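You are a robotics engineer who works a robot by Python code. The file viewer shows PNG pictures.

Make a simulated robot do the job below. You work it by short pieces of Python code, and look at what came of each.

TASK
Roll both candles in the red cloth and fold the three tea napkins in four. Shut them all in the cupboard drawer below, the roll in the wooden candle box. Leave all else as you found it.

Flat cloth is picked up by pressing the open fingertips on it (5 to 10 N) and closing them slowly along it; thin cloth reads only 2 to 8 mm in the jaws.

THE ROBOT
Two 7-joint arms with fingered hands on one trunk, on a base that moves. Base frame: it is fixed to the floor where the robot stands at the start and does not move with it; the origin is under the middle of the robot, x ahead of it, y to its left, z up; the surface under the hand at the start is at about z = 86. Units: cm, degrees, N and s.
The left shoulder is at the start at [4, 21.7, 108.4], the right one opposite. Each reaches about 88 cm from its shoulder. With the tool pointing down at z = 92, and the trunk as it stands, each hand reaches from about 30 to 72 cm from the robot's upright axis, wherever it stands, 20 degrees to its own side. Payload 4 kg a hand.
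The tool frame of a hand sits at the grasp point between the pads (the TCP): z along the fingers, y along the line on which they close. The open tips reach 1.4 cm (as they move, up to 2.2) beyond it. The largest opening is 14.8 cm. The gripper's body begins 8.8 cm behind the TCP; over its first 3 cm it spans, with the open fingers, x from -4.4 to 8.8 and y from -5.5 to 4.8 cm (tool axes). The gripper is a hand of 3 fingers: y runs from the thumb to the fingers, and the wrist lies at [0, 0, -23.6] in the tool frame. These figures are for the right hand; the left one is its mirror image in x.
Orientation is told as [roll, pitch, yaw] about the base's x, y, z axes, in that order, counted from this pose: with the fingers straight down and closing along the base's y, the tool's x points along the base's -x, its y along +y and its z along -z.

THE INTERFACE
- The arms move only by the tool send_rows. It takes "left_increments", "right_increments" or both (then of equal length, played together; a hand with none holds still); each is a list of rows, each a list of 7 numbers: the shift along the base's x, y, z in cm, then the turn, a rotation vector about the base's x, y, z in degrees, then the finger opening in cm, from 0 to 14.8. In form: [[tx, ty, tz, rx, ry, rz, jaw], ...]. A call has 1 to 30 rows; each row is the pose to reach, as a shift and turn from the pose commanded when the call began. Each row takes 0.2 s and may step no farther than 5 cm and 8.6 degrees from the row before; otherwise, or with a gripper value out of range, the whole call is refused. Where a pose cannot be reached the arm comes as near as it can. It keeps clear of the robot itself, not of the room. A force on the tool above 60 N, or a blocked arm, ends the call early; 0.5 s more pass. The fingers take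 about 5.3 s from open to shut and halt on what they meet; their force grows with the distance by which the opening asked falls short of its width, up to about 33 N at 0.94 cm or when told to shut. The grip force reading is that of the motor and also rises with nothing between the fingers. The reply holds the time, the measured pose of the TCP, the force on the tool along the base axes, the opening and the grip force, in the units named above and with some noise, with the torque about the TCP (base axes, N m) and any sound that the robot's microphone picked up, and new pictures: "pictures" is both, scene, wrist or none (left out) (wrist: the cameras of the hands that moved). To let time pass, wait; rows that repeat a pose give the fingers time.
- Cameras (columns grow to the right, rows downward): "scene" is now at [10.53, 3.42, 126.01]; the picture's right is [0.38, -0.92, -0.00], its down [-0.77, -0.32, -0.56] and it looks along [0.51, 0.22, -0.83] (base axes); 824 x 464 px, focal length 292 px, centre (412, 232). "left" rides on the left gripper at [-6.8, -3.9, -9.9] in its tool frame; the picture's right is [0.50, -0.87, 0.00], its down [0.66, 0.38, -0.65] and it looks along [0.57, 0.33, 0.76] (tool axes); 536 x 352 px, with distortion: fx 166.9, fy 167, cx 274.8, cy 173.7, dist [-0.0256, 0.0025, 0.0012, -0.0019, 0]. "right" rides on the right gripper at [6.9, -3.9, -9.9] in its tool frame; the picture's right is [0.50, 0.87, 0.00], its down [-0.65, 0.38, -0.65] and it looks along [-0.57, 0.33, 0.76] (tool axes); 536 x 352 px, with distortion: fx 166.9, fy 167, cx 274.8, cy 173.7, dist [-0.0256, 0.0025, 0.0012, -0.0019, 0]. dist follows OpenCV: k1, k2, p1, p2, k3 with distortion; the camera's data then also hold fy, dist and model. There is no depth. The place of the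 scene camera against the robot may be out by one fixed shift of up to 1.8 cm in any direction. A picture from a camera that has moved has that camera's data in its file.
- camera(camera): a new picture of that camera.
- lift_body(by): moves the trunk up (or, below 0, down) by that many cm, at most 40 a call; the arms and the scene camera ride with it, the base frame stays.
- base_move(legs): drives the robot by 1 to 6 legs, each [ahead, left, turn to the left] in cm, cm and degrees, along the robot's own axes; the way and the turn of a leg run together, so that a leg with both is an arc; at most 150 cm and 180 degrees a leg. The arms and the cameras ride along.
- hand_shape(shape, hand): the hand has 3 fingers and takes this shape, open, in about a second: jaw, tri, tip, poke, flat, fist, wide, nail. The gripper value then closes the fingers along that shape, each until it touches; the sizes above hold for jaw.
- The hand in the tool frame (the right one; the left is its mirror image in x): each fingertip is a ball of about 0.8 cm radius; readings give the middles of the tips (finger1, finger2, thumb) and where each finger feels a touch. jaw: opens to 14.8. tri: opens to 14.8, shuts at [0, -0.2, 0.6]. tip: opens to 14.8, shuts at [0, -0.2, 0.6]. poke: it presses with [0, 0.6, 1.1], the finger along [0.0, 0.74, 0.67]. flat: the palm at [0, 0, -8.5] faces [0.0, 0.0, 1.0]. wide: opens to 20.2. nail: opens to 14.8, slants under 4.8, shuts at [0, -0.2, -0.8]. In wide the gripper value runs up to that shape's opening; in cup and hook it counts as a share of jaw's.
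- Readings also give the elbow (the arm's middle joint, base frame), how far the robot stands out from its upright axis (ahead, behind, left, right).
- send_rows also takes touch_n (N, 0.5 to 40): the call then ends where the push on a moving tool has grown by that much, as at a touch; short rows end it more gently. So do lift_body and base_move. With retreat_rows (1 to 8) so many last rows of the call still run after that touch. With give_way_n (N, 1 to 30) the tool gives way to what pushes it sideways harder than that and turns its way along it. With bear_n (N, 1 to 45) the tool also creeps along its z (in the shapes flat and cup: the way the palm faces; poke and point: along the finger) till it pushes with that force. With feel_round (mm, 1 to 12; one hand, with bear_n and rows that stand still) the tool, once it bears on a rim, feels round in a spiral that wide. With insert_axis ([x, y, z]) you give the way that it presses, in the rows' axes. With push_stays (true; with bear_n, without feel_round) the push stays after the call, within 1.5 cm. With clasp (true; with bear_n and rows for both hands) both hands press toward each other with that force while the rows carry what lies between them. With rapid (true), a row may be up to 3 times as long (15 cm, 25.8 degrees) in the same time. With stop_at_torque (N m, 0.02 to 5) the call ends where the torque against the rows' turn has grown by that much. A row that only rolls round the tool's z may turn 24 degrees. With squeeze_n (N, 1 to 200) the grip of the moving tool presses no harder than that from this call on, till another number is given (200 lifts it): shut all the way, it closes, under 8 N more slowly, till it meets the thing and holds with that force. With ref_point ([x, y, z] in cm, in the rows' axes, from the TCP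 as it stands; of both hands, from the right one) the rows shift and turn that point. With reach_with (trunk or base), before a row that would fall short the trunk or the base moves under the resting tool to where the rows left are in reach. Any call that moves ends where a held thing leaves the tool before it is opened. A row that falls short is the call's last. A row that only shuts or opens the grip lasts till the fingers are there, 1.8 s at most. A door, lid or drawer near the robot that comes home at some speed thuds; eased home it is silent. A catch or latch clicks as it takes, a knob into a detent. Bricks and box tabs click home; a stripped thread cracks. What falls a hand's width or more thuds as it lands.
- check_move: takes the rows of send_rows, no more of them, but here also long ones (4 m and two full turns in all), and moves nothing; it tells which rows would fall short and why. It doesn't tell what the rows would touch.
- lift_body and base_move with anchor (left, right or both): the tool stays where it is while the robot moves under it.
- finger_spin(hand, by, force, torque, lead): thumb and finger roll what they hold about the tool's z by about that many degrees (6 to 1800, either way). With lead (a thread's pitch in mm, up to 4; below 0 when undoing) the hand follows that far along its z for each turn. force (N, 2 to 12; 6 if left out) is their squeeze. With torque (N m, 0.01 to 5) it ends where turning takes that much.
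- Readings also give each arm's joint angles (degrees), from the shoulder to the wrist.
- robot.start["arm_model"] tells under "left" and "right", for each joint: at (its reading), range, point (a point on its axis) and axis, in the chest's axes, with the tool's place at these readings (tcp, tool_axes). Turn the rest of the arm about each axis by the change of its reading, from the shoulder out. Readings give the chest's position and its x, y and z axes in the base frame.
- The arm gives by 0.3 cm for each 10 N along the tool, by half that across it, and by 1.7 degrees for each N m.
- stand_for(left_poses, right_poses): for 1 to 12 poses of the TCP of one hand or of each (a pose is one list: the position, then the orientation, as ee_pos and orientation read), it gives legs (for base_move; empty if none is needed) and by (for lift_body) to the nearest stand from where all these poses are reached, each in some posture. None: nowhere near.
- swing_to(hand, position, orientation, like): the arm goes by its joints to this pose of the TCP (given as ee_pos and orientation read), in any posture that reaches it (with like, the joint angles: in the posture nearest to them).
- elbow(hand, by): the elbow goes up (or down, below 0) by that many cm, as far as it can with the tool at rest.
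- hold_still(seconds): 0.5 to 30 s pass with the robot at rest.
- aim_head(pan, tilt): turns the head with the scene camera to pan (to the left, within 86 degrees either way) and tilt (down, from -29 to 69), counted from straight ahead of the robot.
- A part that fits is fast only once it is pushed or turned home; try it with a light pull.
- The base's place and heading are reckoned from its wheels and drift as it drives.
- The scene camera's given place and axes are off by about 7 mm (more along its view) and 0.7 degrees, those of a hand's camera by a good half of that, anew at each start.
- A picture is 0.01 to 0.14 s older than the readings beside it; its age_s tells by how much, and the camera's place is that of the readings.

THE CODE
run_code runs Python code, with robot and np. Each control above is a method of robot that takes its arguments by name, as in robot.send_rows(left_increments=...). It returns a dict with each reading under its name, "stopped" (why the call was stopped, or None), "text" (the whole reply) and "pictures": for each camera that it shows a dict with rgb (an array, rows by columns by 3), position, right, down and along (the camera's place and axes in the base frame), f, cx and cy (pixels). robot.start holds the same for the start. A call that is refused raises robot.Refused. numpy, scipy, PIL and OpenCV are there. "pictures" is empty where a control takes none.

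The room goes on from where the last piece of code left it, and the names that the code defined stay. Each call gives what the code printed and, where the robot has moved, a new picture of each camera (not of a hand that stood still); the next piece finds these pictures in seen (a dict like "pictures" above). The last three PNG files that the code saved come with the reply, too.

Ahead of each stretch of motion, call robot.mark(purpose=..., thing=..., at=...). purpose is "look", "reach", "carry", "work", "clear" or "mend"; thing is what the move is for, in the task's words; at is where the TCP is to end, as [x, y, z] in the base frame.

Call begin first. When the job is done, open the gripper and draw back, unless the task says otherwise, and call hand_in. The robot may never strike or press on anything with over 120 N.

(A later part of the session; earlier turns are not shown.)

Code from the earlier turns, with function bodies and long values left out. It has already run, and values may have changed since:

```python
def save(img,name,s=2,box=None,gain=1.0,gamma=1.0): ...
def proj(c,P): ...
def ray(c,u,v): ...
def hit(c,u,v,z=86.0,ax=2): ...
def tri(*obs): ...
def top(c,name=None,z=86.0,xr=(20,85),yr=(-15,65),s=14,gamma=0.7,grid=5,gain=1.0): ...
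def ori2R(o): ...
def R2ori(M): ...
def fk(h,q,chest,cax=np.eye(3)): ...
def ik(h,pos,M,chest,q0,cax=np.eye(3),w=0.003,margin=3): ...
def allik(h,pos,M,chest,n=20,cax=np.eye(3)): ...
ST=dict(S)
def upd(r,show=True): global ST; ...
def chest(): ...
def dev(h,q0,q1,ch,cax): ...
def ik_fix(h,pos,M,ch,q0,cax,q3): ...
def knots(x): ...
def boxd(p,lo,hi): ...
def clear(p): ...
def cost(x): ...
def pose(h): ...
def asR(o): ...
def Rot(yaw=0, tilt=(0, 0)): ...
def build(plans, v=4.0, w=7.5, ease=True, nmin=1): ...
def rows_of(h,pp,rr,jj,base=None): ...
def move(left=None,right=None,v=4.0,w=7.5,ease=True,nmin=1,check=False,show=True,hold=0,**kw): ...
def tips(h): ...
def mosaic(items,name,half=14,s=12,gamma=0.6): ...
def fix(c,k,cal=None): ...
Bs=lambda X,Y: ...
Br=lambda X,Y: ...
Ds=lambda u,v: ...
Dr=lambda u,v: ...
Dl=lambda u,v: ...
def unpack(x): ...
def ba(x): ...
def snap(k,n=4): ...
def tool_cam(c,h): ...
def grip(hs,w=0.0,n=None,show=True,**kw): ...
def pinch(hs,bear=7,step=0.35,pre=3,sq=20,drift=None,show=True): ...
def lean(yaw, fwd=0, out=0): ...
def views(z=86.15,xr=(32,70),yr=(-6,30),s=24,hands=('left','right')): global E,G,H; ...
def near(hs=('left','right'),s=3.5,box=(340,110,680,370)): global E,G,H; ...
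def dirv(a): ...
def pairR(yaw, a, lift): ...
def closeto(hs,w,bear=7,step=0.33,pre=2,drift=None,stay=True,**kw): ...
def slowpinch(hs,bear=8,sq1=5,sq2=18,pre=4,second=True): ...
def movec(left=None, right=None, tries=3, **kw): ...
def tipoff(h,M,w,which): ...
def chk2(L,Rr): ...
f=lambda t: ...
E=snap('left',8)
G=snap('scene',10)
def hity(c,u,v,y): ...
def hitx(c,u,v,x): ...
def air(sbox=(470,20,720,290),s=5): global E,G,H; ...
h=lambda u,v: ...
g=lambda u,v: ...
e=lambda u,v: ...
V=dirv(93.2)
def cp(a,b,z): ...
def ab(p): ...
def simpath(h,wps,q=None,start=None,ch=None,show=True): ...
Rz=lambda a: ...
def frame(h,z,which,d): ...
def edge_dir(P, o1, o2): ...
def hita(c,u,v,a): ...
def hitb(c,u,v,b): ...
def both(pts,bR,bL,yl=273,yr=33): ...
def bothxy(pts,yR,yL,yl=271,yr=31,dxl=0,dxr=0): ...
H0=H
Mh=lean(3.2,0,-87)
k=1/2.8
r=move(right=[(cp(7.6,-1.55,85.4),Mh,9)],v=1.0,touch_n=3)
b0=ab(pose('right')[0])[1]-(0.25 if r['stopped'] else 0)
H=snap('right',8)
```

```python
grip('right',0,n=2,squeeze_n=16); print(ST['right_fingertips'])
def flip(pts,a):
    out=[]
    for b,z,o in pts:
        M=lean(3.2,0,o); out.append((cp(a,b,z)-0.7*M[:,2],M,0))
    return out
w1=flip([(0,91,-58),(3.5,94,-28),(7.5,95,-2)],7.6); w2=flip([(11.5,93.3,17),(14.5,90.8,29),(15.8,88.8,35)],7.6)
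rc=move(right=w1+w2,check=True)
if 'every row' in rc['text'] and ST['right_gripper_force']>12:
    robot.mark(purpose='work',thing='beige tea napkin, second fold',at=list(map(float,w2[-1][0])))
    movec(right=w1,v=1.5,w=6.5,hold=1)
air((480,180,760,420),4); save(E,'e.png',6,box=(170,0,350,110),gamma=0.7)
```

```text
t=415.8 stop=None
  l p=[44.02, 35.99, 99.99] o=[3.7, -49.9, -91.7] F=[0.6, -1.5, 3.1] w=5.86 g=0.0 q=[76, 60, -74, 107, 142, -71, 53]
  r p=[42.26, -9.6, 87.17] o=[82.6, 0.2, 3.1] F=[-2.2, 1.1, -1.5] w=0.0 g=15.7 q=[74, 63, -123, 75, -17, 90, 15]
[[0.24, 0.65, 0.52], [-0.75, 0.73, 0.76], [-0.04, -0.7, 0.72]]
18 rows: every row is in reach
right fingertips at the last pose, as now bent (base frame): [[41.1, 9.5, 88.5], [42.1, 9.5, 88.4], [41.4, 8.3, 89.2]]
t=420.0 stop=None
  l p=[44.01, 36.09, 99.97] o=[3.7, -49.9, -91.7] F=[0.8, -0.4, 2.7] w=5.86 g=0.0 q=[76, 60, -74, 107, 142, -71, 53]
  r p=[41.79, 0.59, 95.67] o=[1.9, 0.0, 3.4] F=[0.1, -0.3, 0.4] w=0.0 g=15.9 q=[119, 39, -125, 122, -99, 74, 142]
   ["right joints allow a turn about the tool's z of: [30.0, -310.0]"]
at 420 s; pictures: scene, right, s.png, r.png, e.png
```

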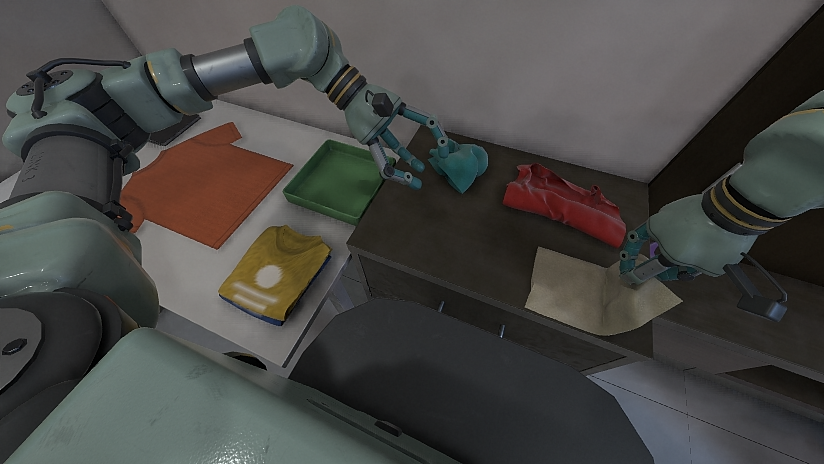

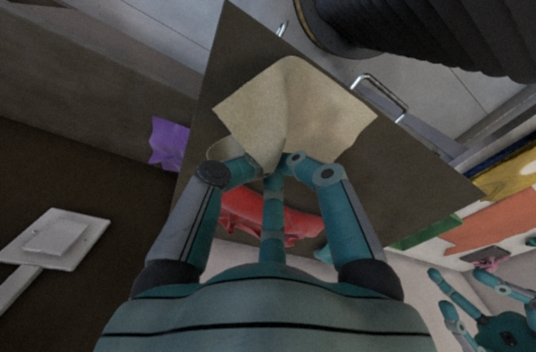

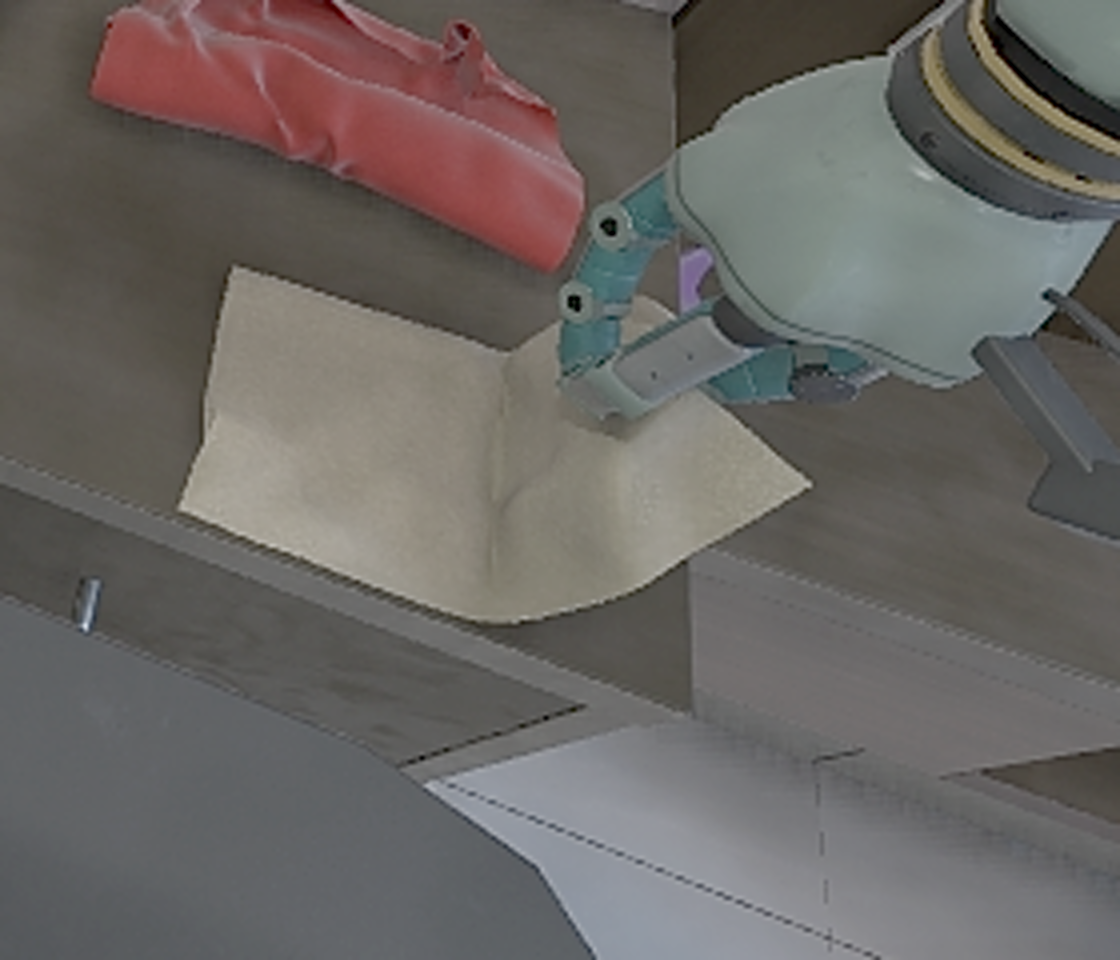

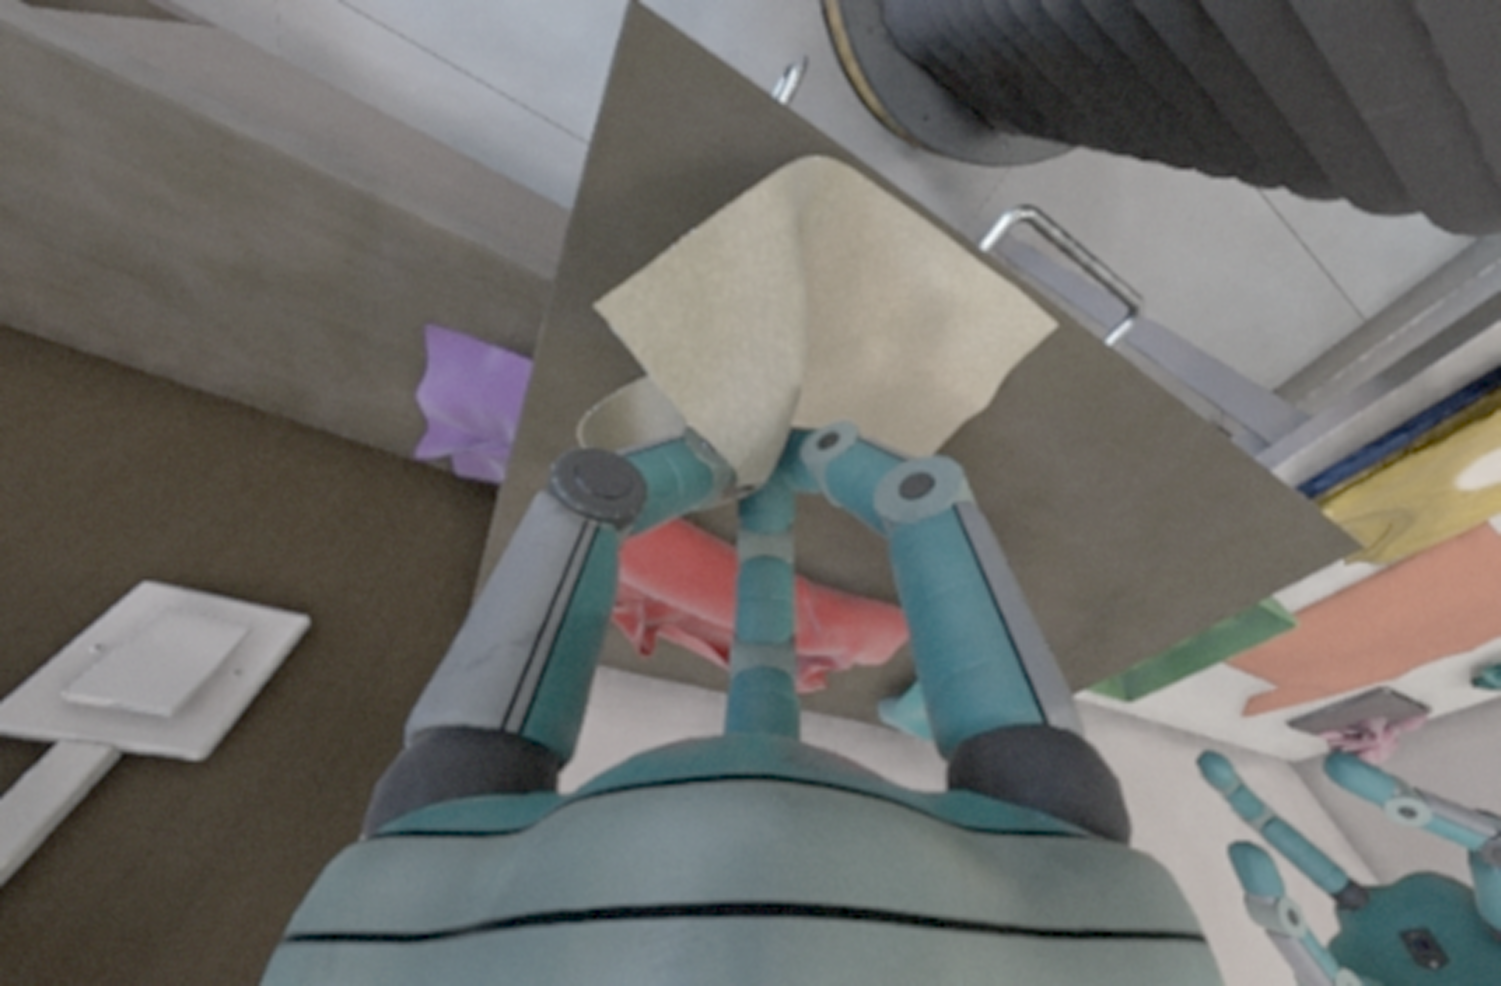

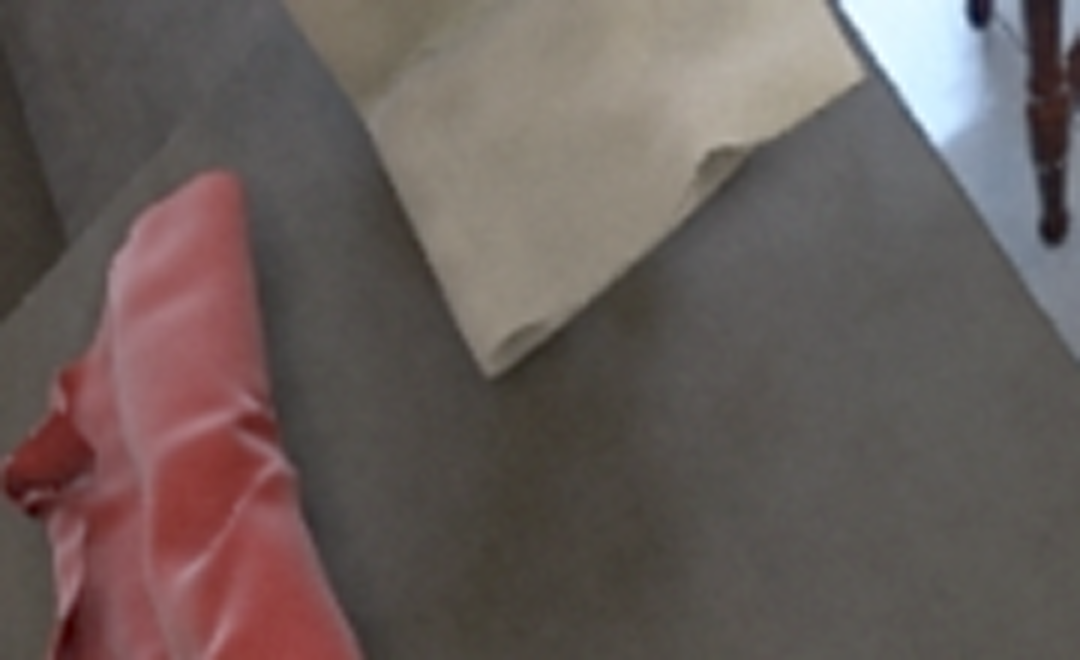

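```python
print(ab(hit(G,480+500/4,180+400/4,86.6)),ab(hit(G,480+495/4,180+590/4,86.6)),ab(hit(G,480+232/4,180+267/4,86.4)),ab(hit(G,480+180/4,180+508/4,86.3)))
w2=flip([(11.5,93.0,17),(14.3,90.6,29),(15.3,89.3,34)],7.6)
movec(right=w2,v=1.3,w=6,hold=1)
air((480,180,760,420),4); save(E,'e.png',6,box=(170,0,350,110),gamma=0.7)
```

```text
[10.92  7.33 86.6 ] [ 1.99  6.96 86.6 ] [13.3  19.46 86.4 ] [ 0.49 19.3  86.3 ]
t=422.6 stop=None
  l p=[44.02, 36.09, 99.97] o=[3.7, -49.9, -91.8] F=[0.5, -0.9, 2.6] w=5.86 g=0.2 q=[76, 60, -74, 107, 142, -71, 53]
  r p=[41.3, 8.78, 89.86] o=[-34.1, 0.0, 3.2] F=[0.5, 0.1, 1.8] w=0.0 g=15.9 q=[109, -1, -129, 104, -104, 98, 152]
   ["right joints allow a turn about the tool's z of: [20.0, -320.0]"]
at 423 s; pictures: scene, right, s.png, r.png, e.png
```

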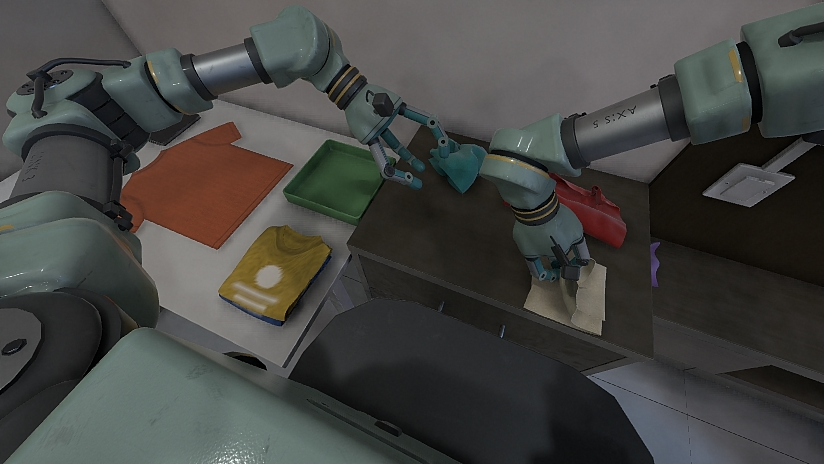

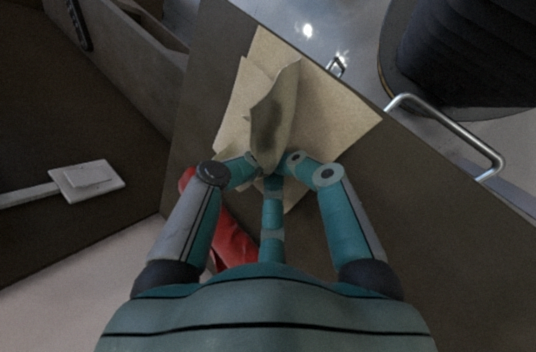

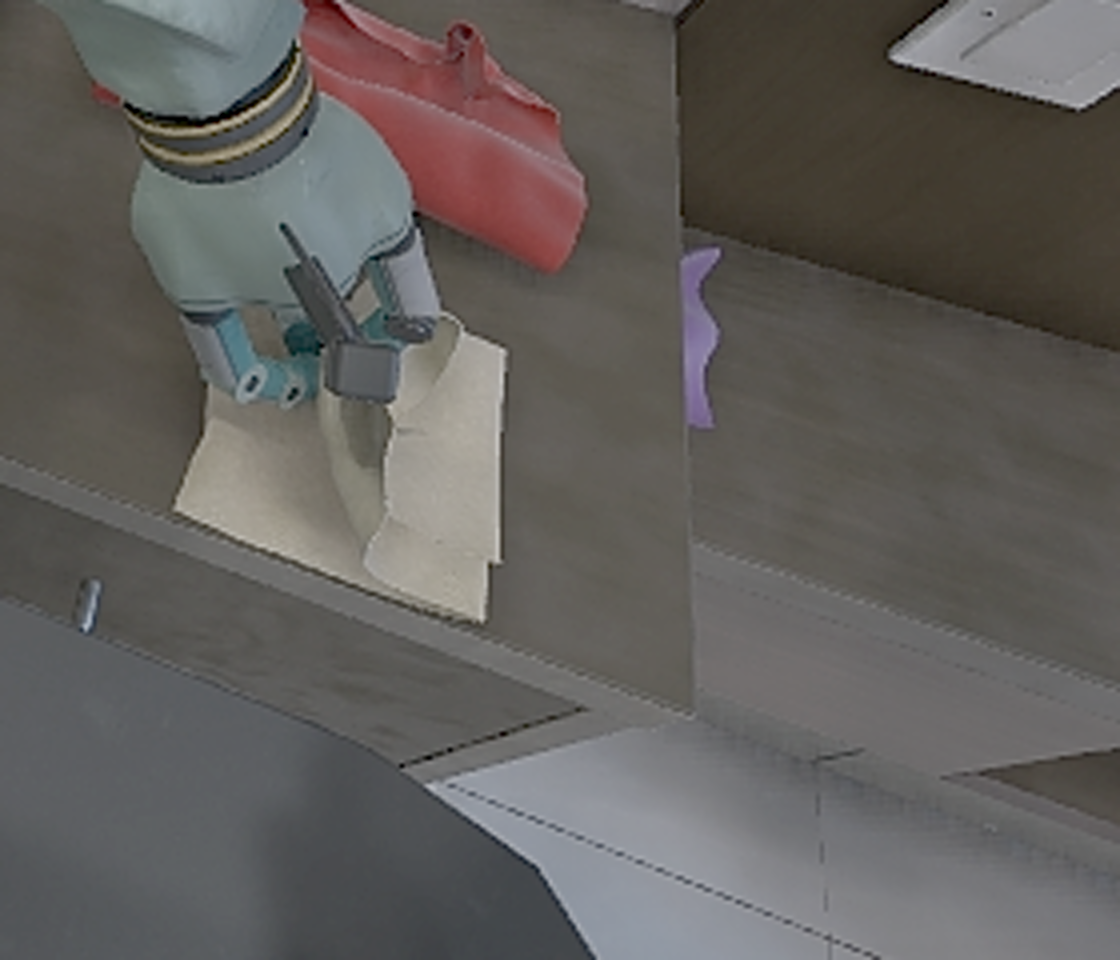

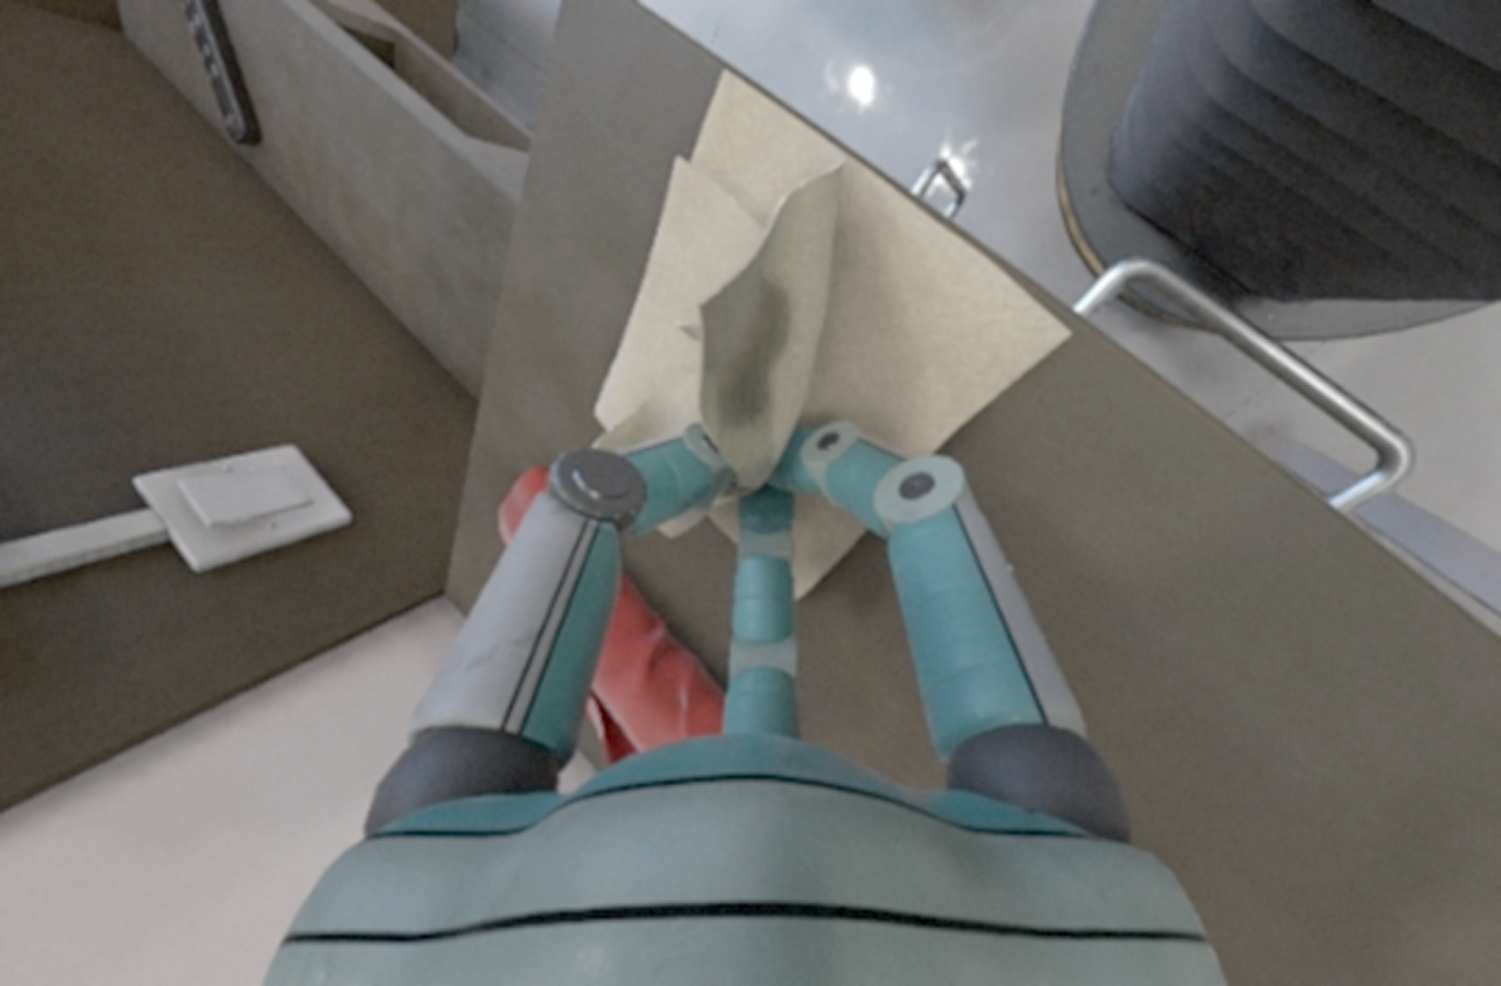

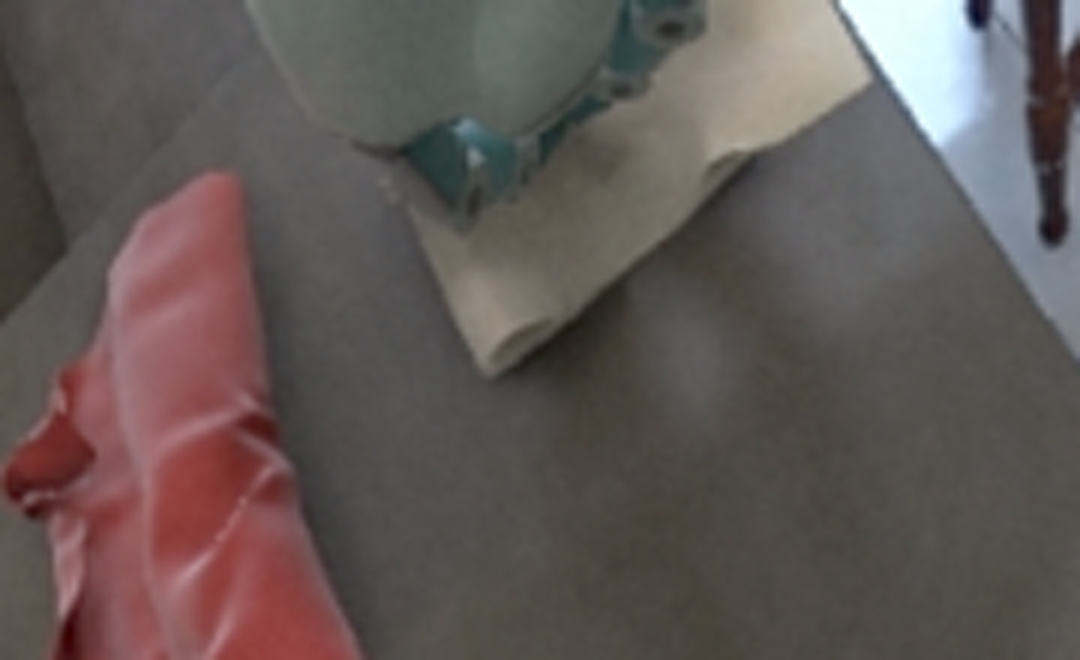

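```python
save(G,'s.png',10,box=(535,245,625,340),gamma=0.6); save(H,'r.png',6,box=(190,10,350,200),gamma=0.6)
for g_ in [(576.3,287.5),(577,295),(577,282)]:
    p,res=tri((G,*g_),(H,700/2.8,305/2.8)); print(ab(p),res)
p,res=tri((G,571,321),(H,840/2.8,168/2.8)); print(ab(p),res)
for o in (45,52,58):
    move(right=flip([(16.6,88.4,o)],7.6),check=True)
```

```text
[ 2.76 14.76 94.6 ] [0.26 0.26]
[ 3.8  13.12 91.45] [0.6 0.6]
[ 2.15 15.71 96.57] [0.03 0.03]
[ 0.62 12.27 87.45] [0.1 0.1]
3 rows: every row is in reach
right fingertips at the last pose, as now bent (base frame): [[41.1, 10.3, 88.1], [42.1, 10.1, 88.0], [41.3, 9.1, 88.8]]
4 rows: every row is in reach
right fingertips at the last pose, as now bent (base frame): [[41.1, 10.2, 88.0], [42.1, 10.1, 87.9], [41.3, 9.1, 88.9]]
5 rows: every row is in reach
right fingertips at the last pose, as now bent (base frame): [[41.1, 10.2, 87.9], [42.1, 10.0, 87.9], [41.3, 9.2, 89.0]]
at 423 s; pictures: scene, s.png, r.png
```

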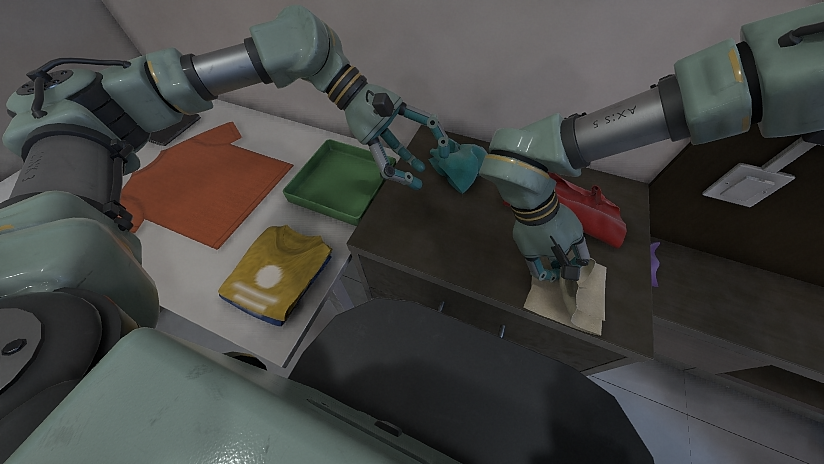

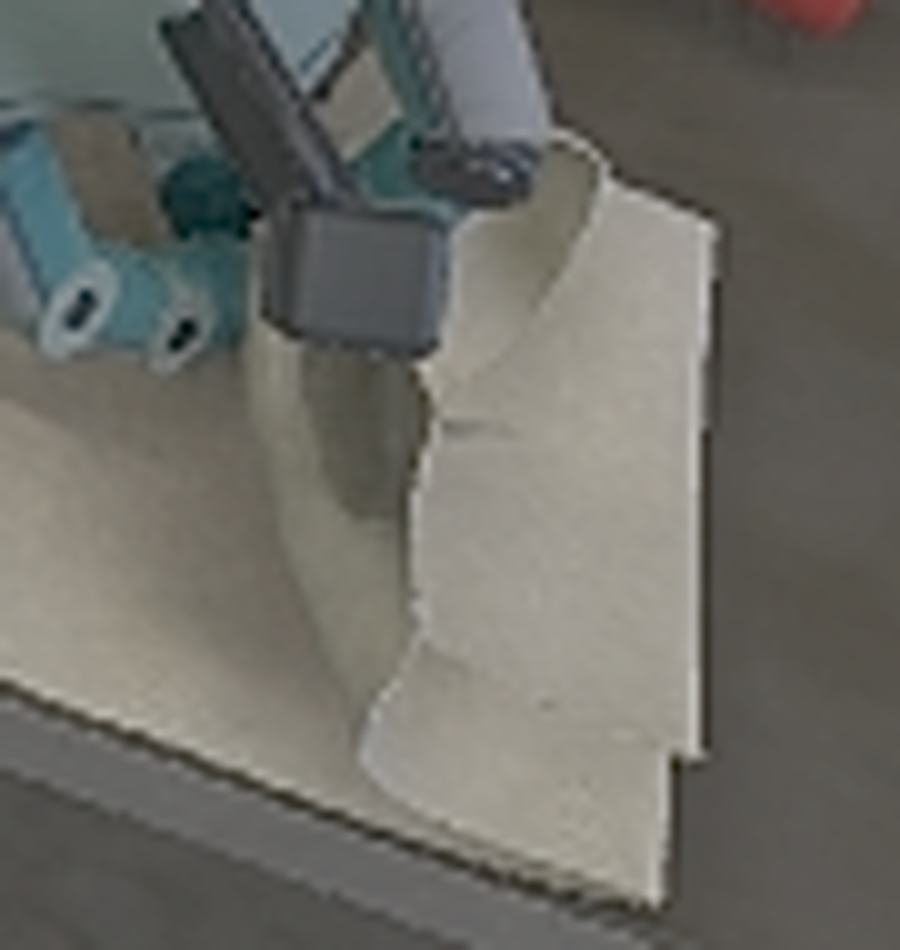

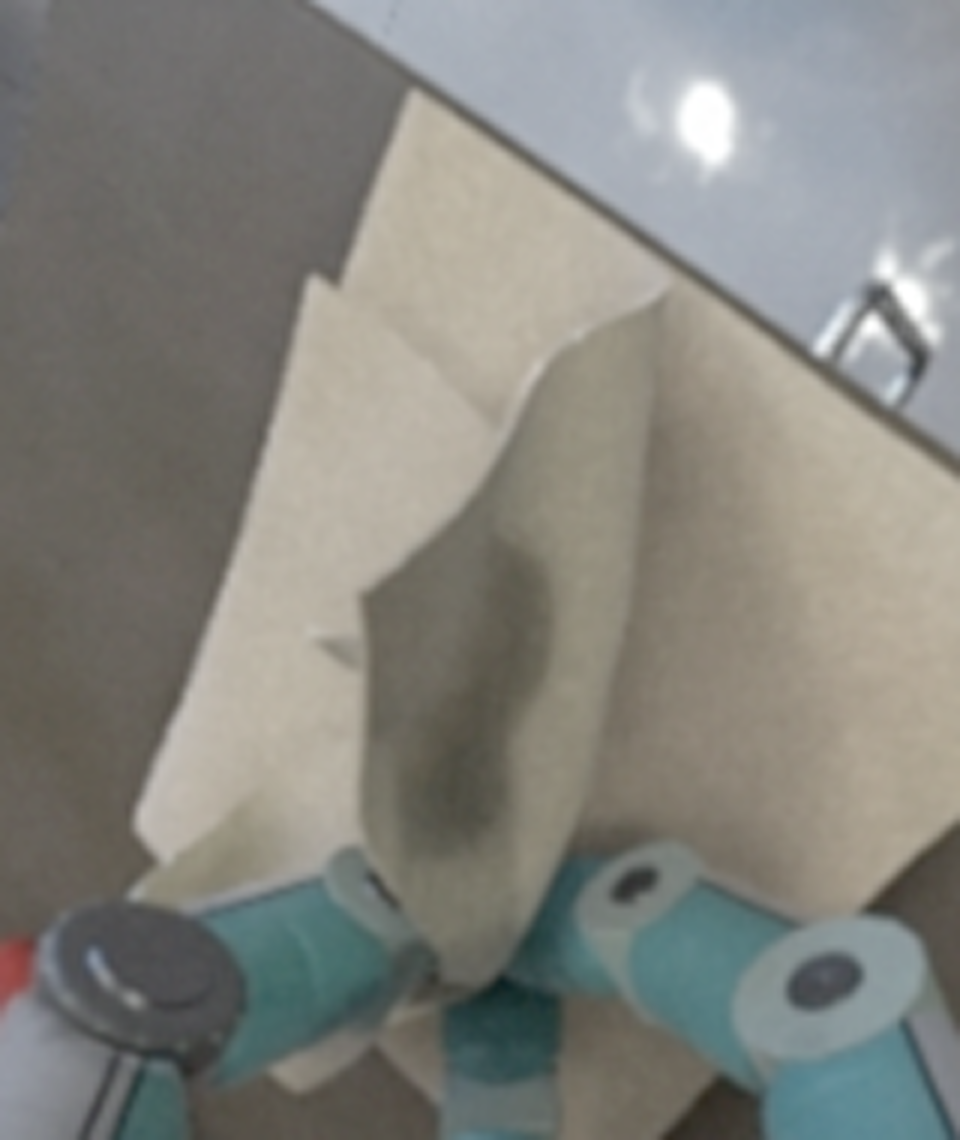

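```python
movec(right=flip([(16.3,88.5,54)],7.6),v=1,w=5)
M=lean(3.2,0,54); P=cp(7.6,16.3,88.5)-0.7*M[:,2]
robot.mark(purpose='clear',thing='beige tea napkin',at=list(map(float,P+6*V+[0,0,2])))
move(right=[(P+0.2*V,M,1.4),(P+1.0*V+[0,0,0.1],M,2.4),(P+5.0*V+[0,0,0.4],lean(3.2,0,50),2.4),(P+6.5*V+[0,0,3.5],lean(3.2,0,35),2.4)],v=1.3,w=5,hold=1)
air((480,180,760,420),4); top(G,'t.png',z=86.6,xr=(28,58),yr=(-10,22),s=30)
```

```text
t=424.4 stop=None
  l p=[44.02, 36.12, 99.97] o=[3.7, -49.9, -91.7] F=[0.6, -0.5, 2.7] w=5.86 g=0.1 q=[76, 60, -74, 107, 142, -71, 53]
  r p=[41.3, 10.0, 88.96] o=[-54.0, 0.2, 2.9] F=[1.2, 0.2, 2.5] w=0.0 g=15.6 q=[101, -14, -134, 88, -113, 122, 139]
   ["right joints allow a turn about the tool's z of: [60.0, -310.0]"]
t=426.7 stop=None
  l p=[44.02, 36.14, 99.96] o=[3.7, -49.9, -91.7] F=[1.3, -0.6, 2.4] w=5.86 g=0.0 q=[76, 60, -74, 107, 142, -71, 53]
  r p=[41.09, 12.61, 89.09] o=[-52.5, 0.0, 3.4] F=[1.0, 0.6, 2.9] w=2.35 g=0.0 q=[98, -14, -128, 85, -120, 129, 135]
   ['right hand out of reach, approached as far as the arm can: row 7 (row 7: the arm would meet the other arm; short by 1.1 cm and 1.0 degrees)', "right joints allow a turn about the tool's z of: [20.0, -310.0]"]
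at 427 s; pictures: scene, right, r.png, e.png, t.png
```

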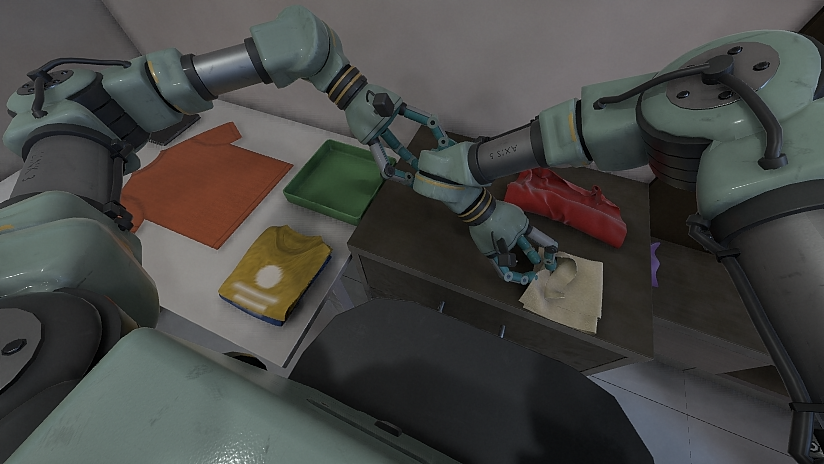

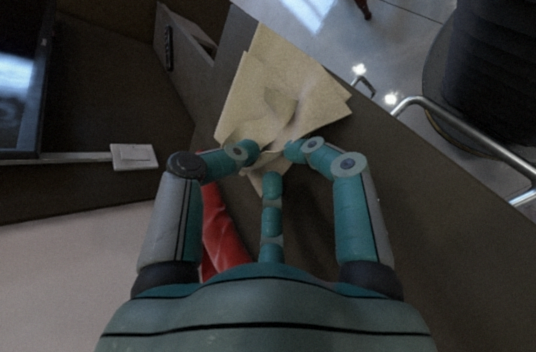

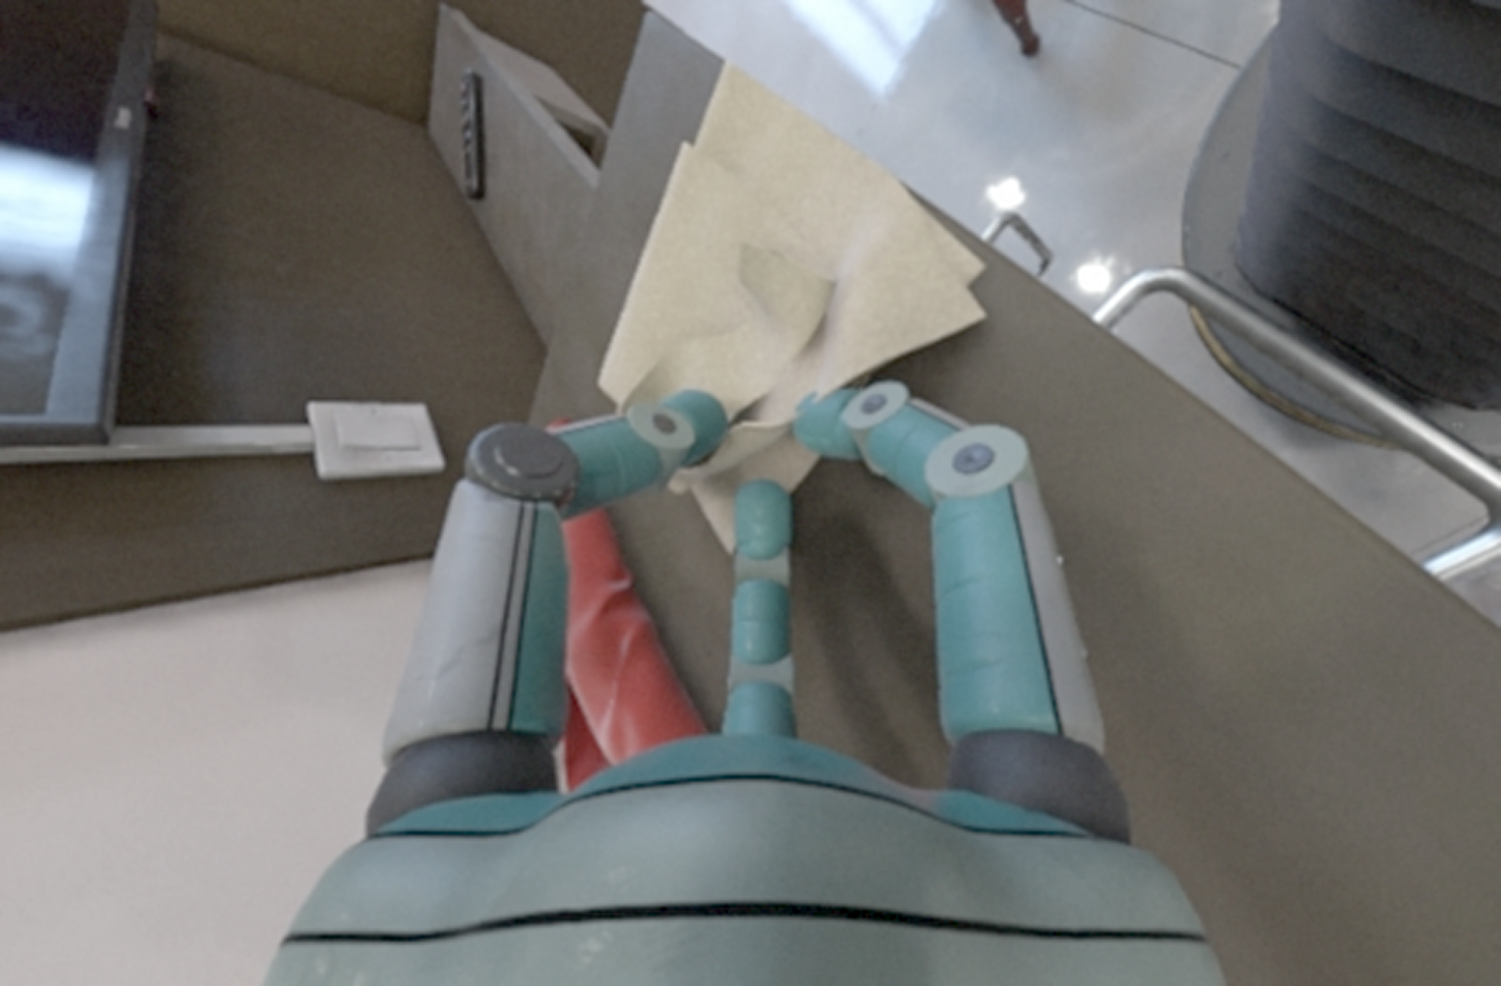

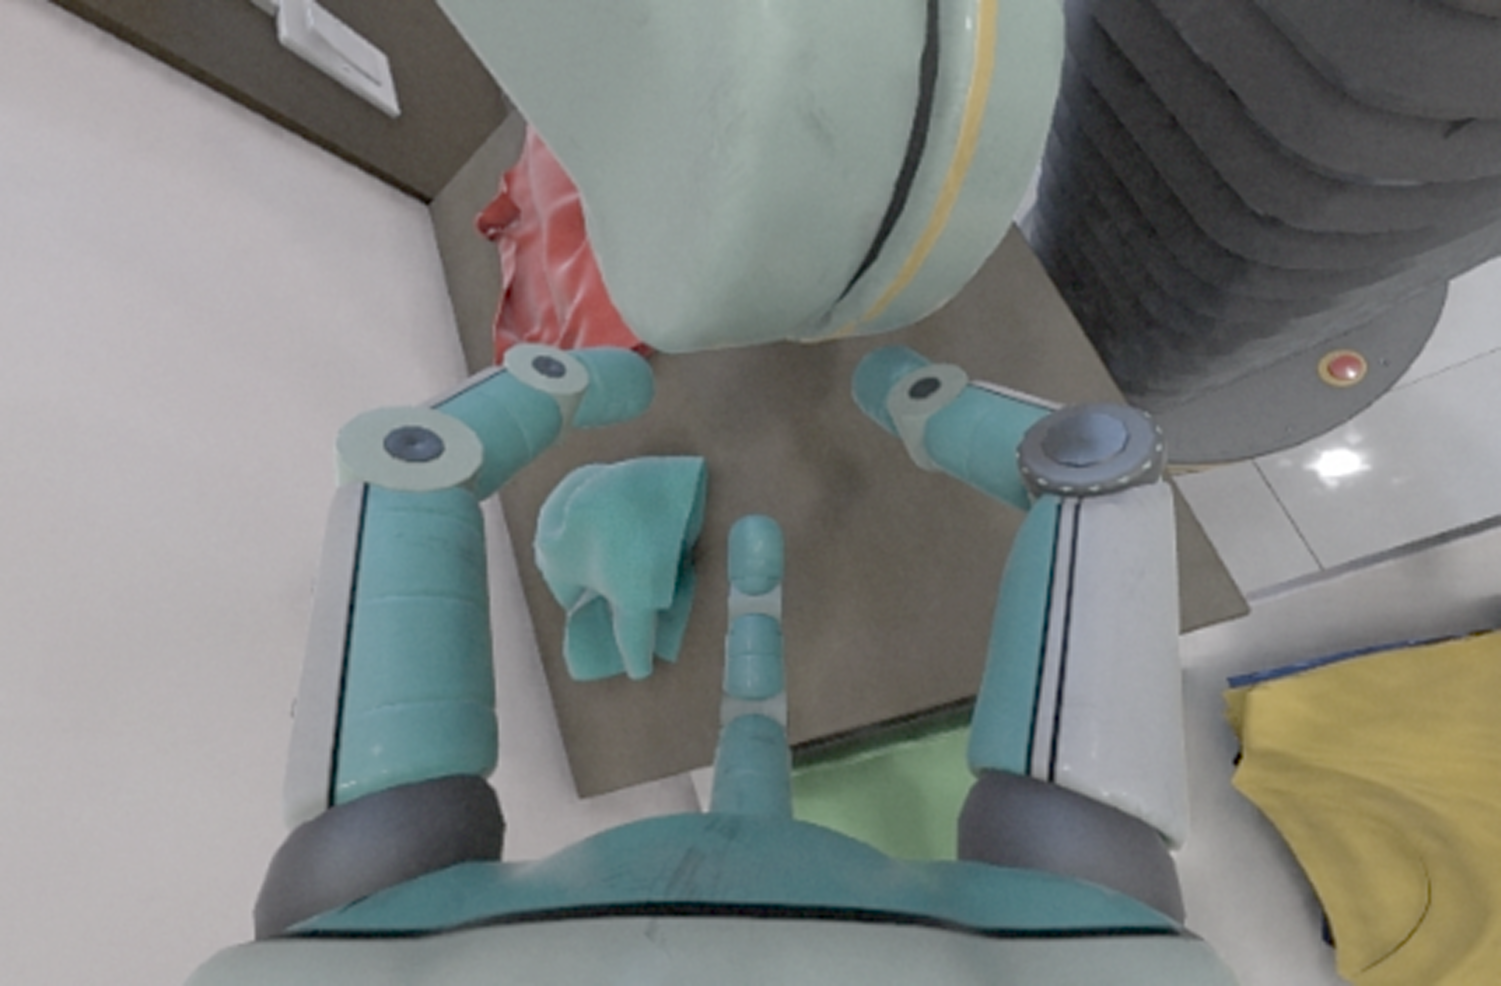

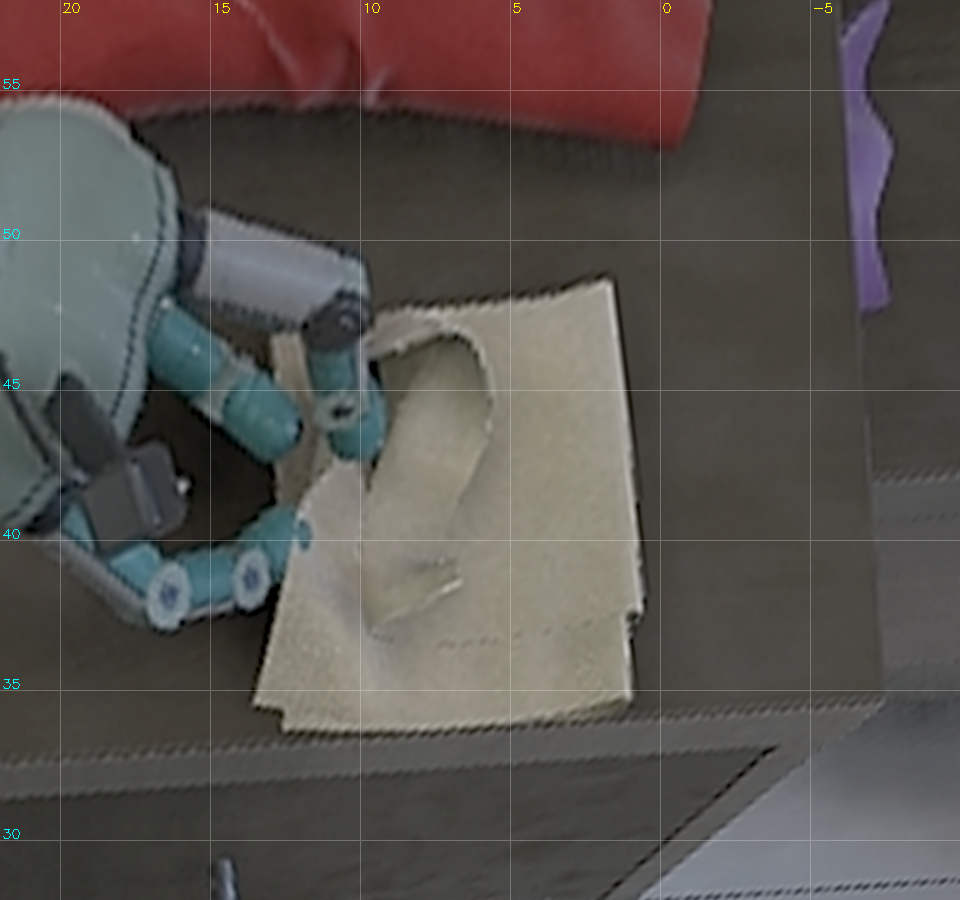

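```python
print([ab(t) for t in tips('right')], tips('right'))
H=snap('right',6)
save(G,'s.png',10,box=(510,235,615,340),gamma=0.6); save(H,'r.png',7,box=(200,50,360,200),gamma=0.8)
```

```text
[array([ 5.86, 19.62, 87.98]), array([ 9.3 , 19.7 , 87.98]), array([ 7.61, 17.83, 90.33])] [[39.36 12.62 87.98]
 [42.79 12.89 87.98]
 [41.2  10.93 90.33]]
at 427 s; pictures: s.png, r.png
```

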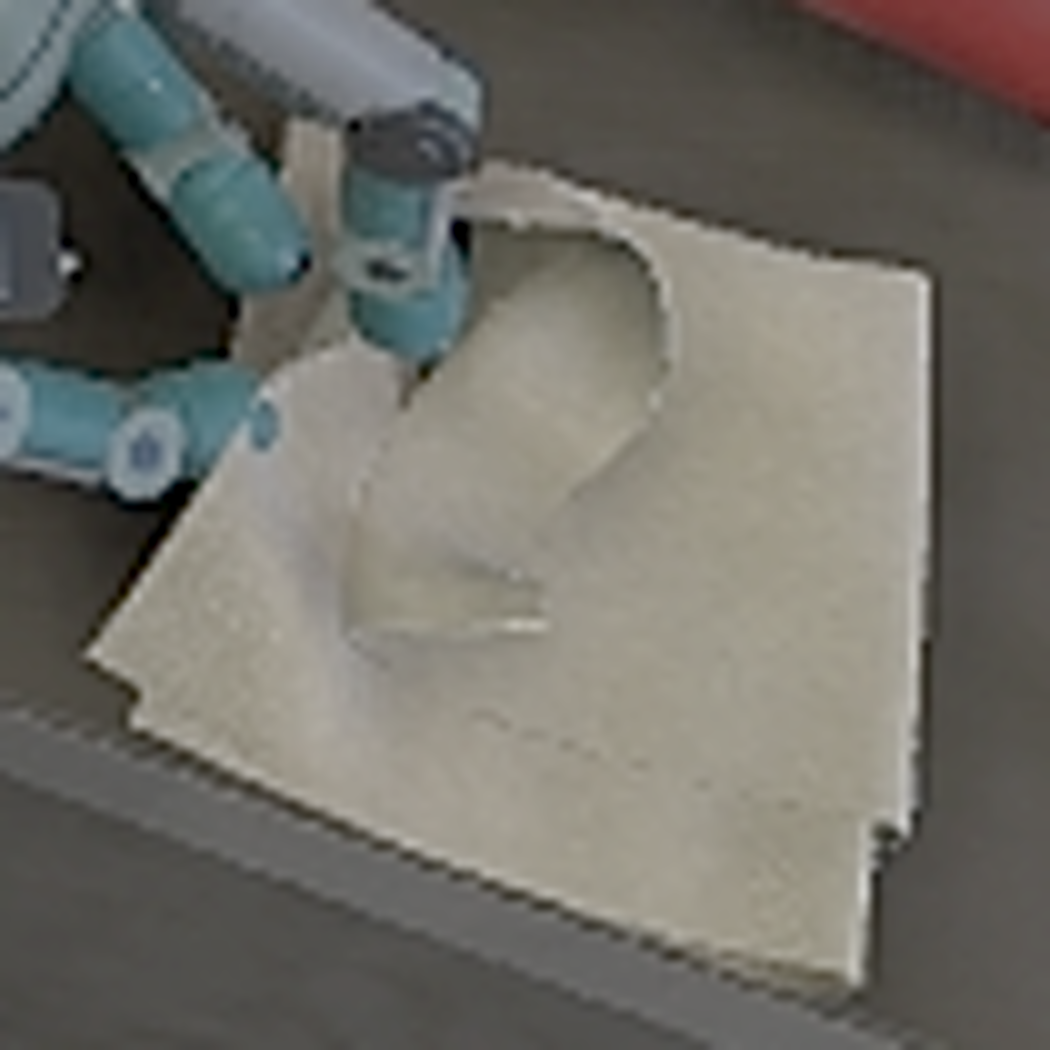

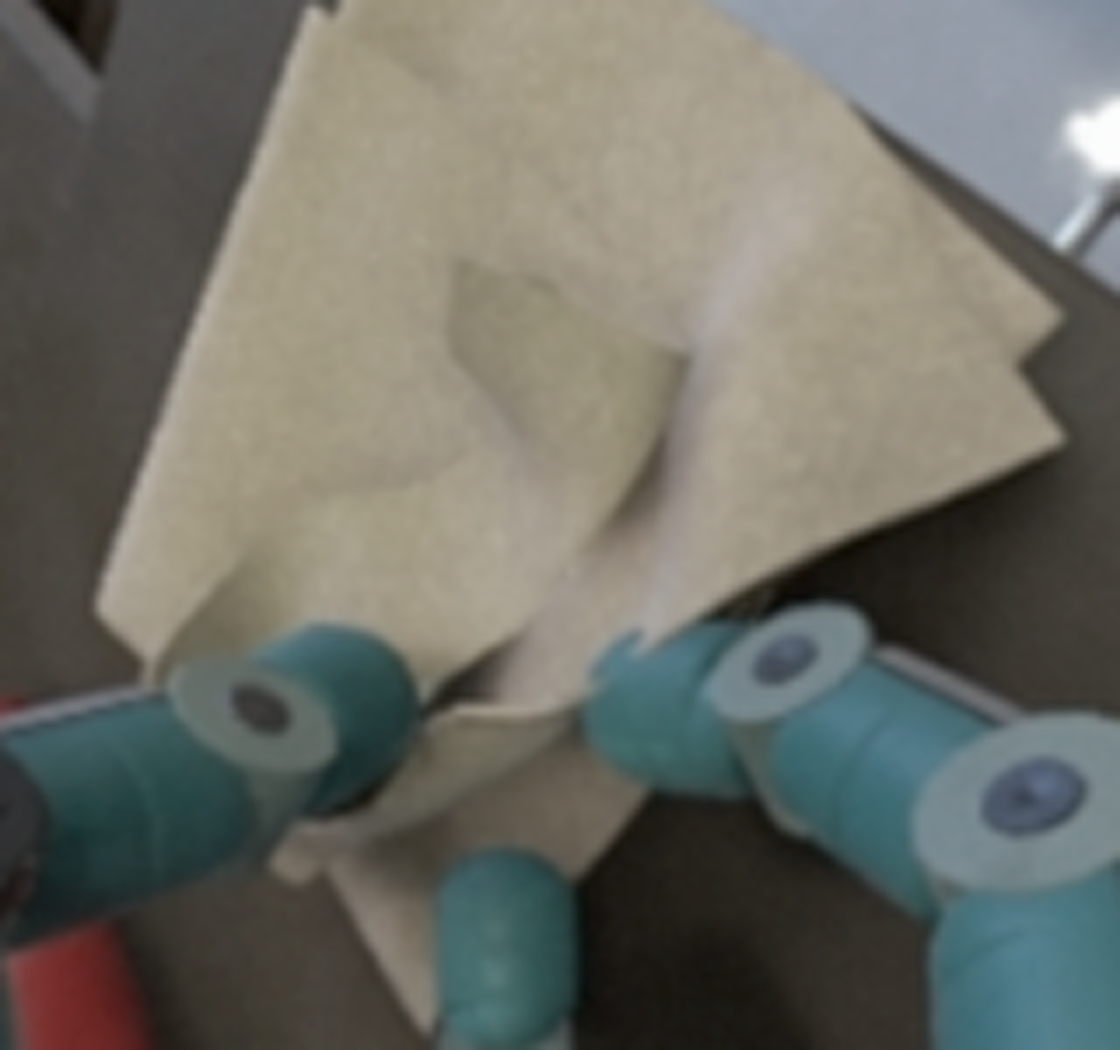

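```python
pr,Mr=pose('right')
wl=[((46,40,104),lean(270,0,42),6),((49,42,106),lean(270,0,32),6),((52,42,106),lean(270,0,25),6)]
wr=[(pr+[-0.1,2.2,0.2],lean(3.2,0,50),2.4),(pr+[-0.2,3.0,2.5],lean(3.2,0,35),2.4),((41.5,10,95),lean(3.2,0,0),2.4)]
rc=move(left=wl,right=wr,check=True)
if 'every row' in rc['text']:
    robot.mark(purpose='clear',thing='beige tea napkin',at=[41.5,10,95])
    move(left=wl,right=wr,v=2.2,w=6,hold=1)
air((480,180,760,420),4); save(G,'s.png',10,box=(510,235,615,340),gamma=0.6); save(H,'r.png',5,box=(170,20,400,220),gamma=0.8); save(E,'e.png',6,box=(170,0,350,130),gamma=0.7)
```

```text
10 rows: every row is in reach
left fingertips at the last pose, as now bent (base frame): [[53.9, 38.7, 106.9], [53.9, 44.5, 104.2], [48.2, 41.6, 105.4]]
right fingertips at the last pose, as now bent (base frame): [[39.7, 10.8, 94.4], [43.1, 11.0, 94.4], [41.6, 7.9, 94.4]]
t=430.5 stop=None
  l p=[52.0, 41.95, 105.98] o=[1.3, -24.8, -90.6] F=[0.9, -2.0, 1.4] w=5.86 g=0.0 q=[98, 47, -83, 85, 146, -104, 69]
  r p=[41.51, 9.97, 94.95] o=[0.0, 0.1, 3.2] F=[-0.3, -0.1, -0.4] w=2.35 g=0.2 q=[95, 29, -94, 118, -119, 104, 146]
   ["left joints allow a turn about the tool's z of: [280.0, -130.0]", "right joints allow a turn about the tool's z of: [60.0, -320.0]"]
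at 431 s; pictures: scene, right, left, s.png, r.png, e.png
```

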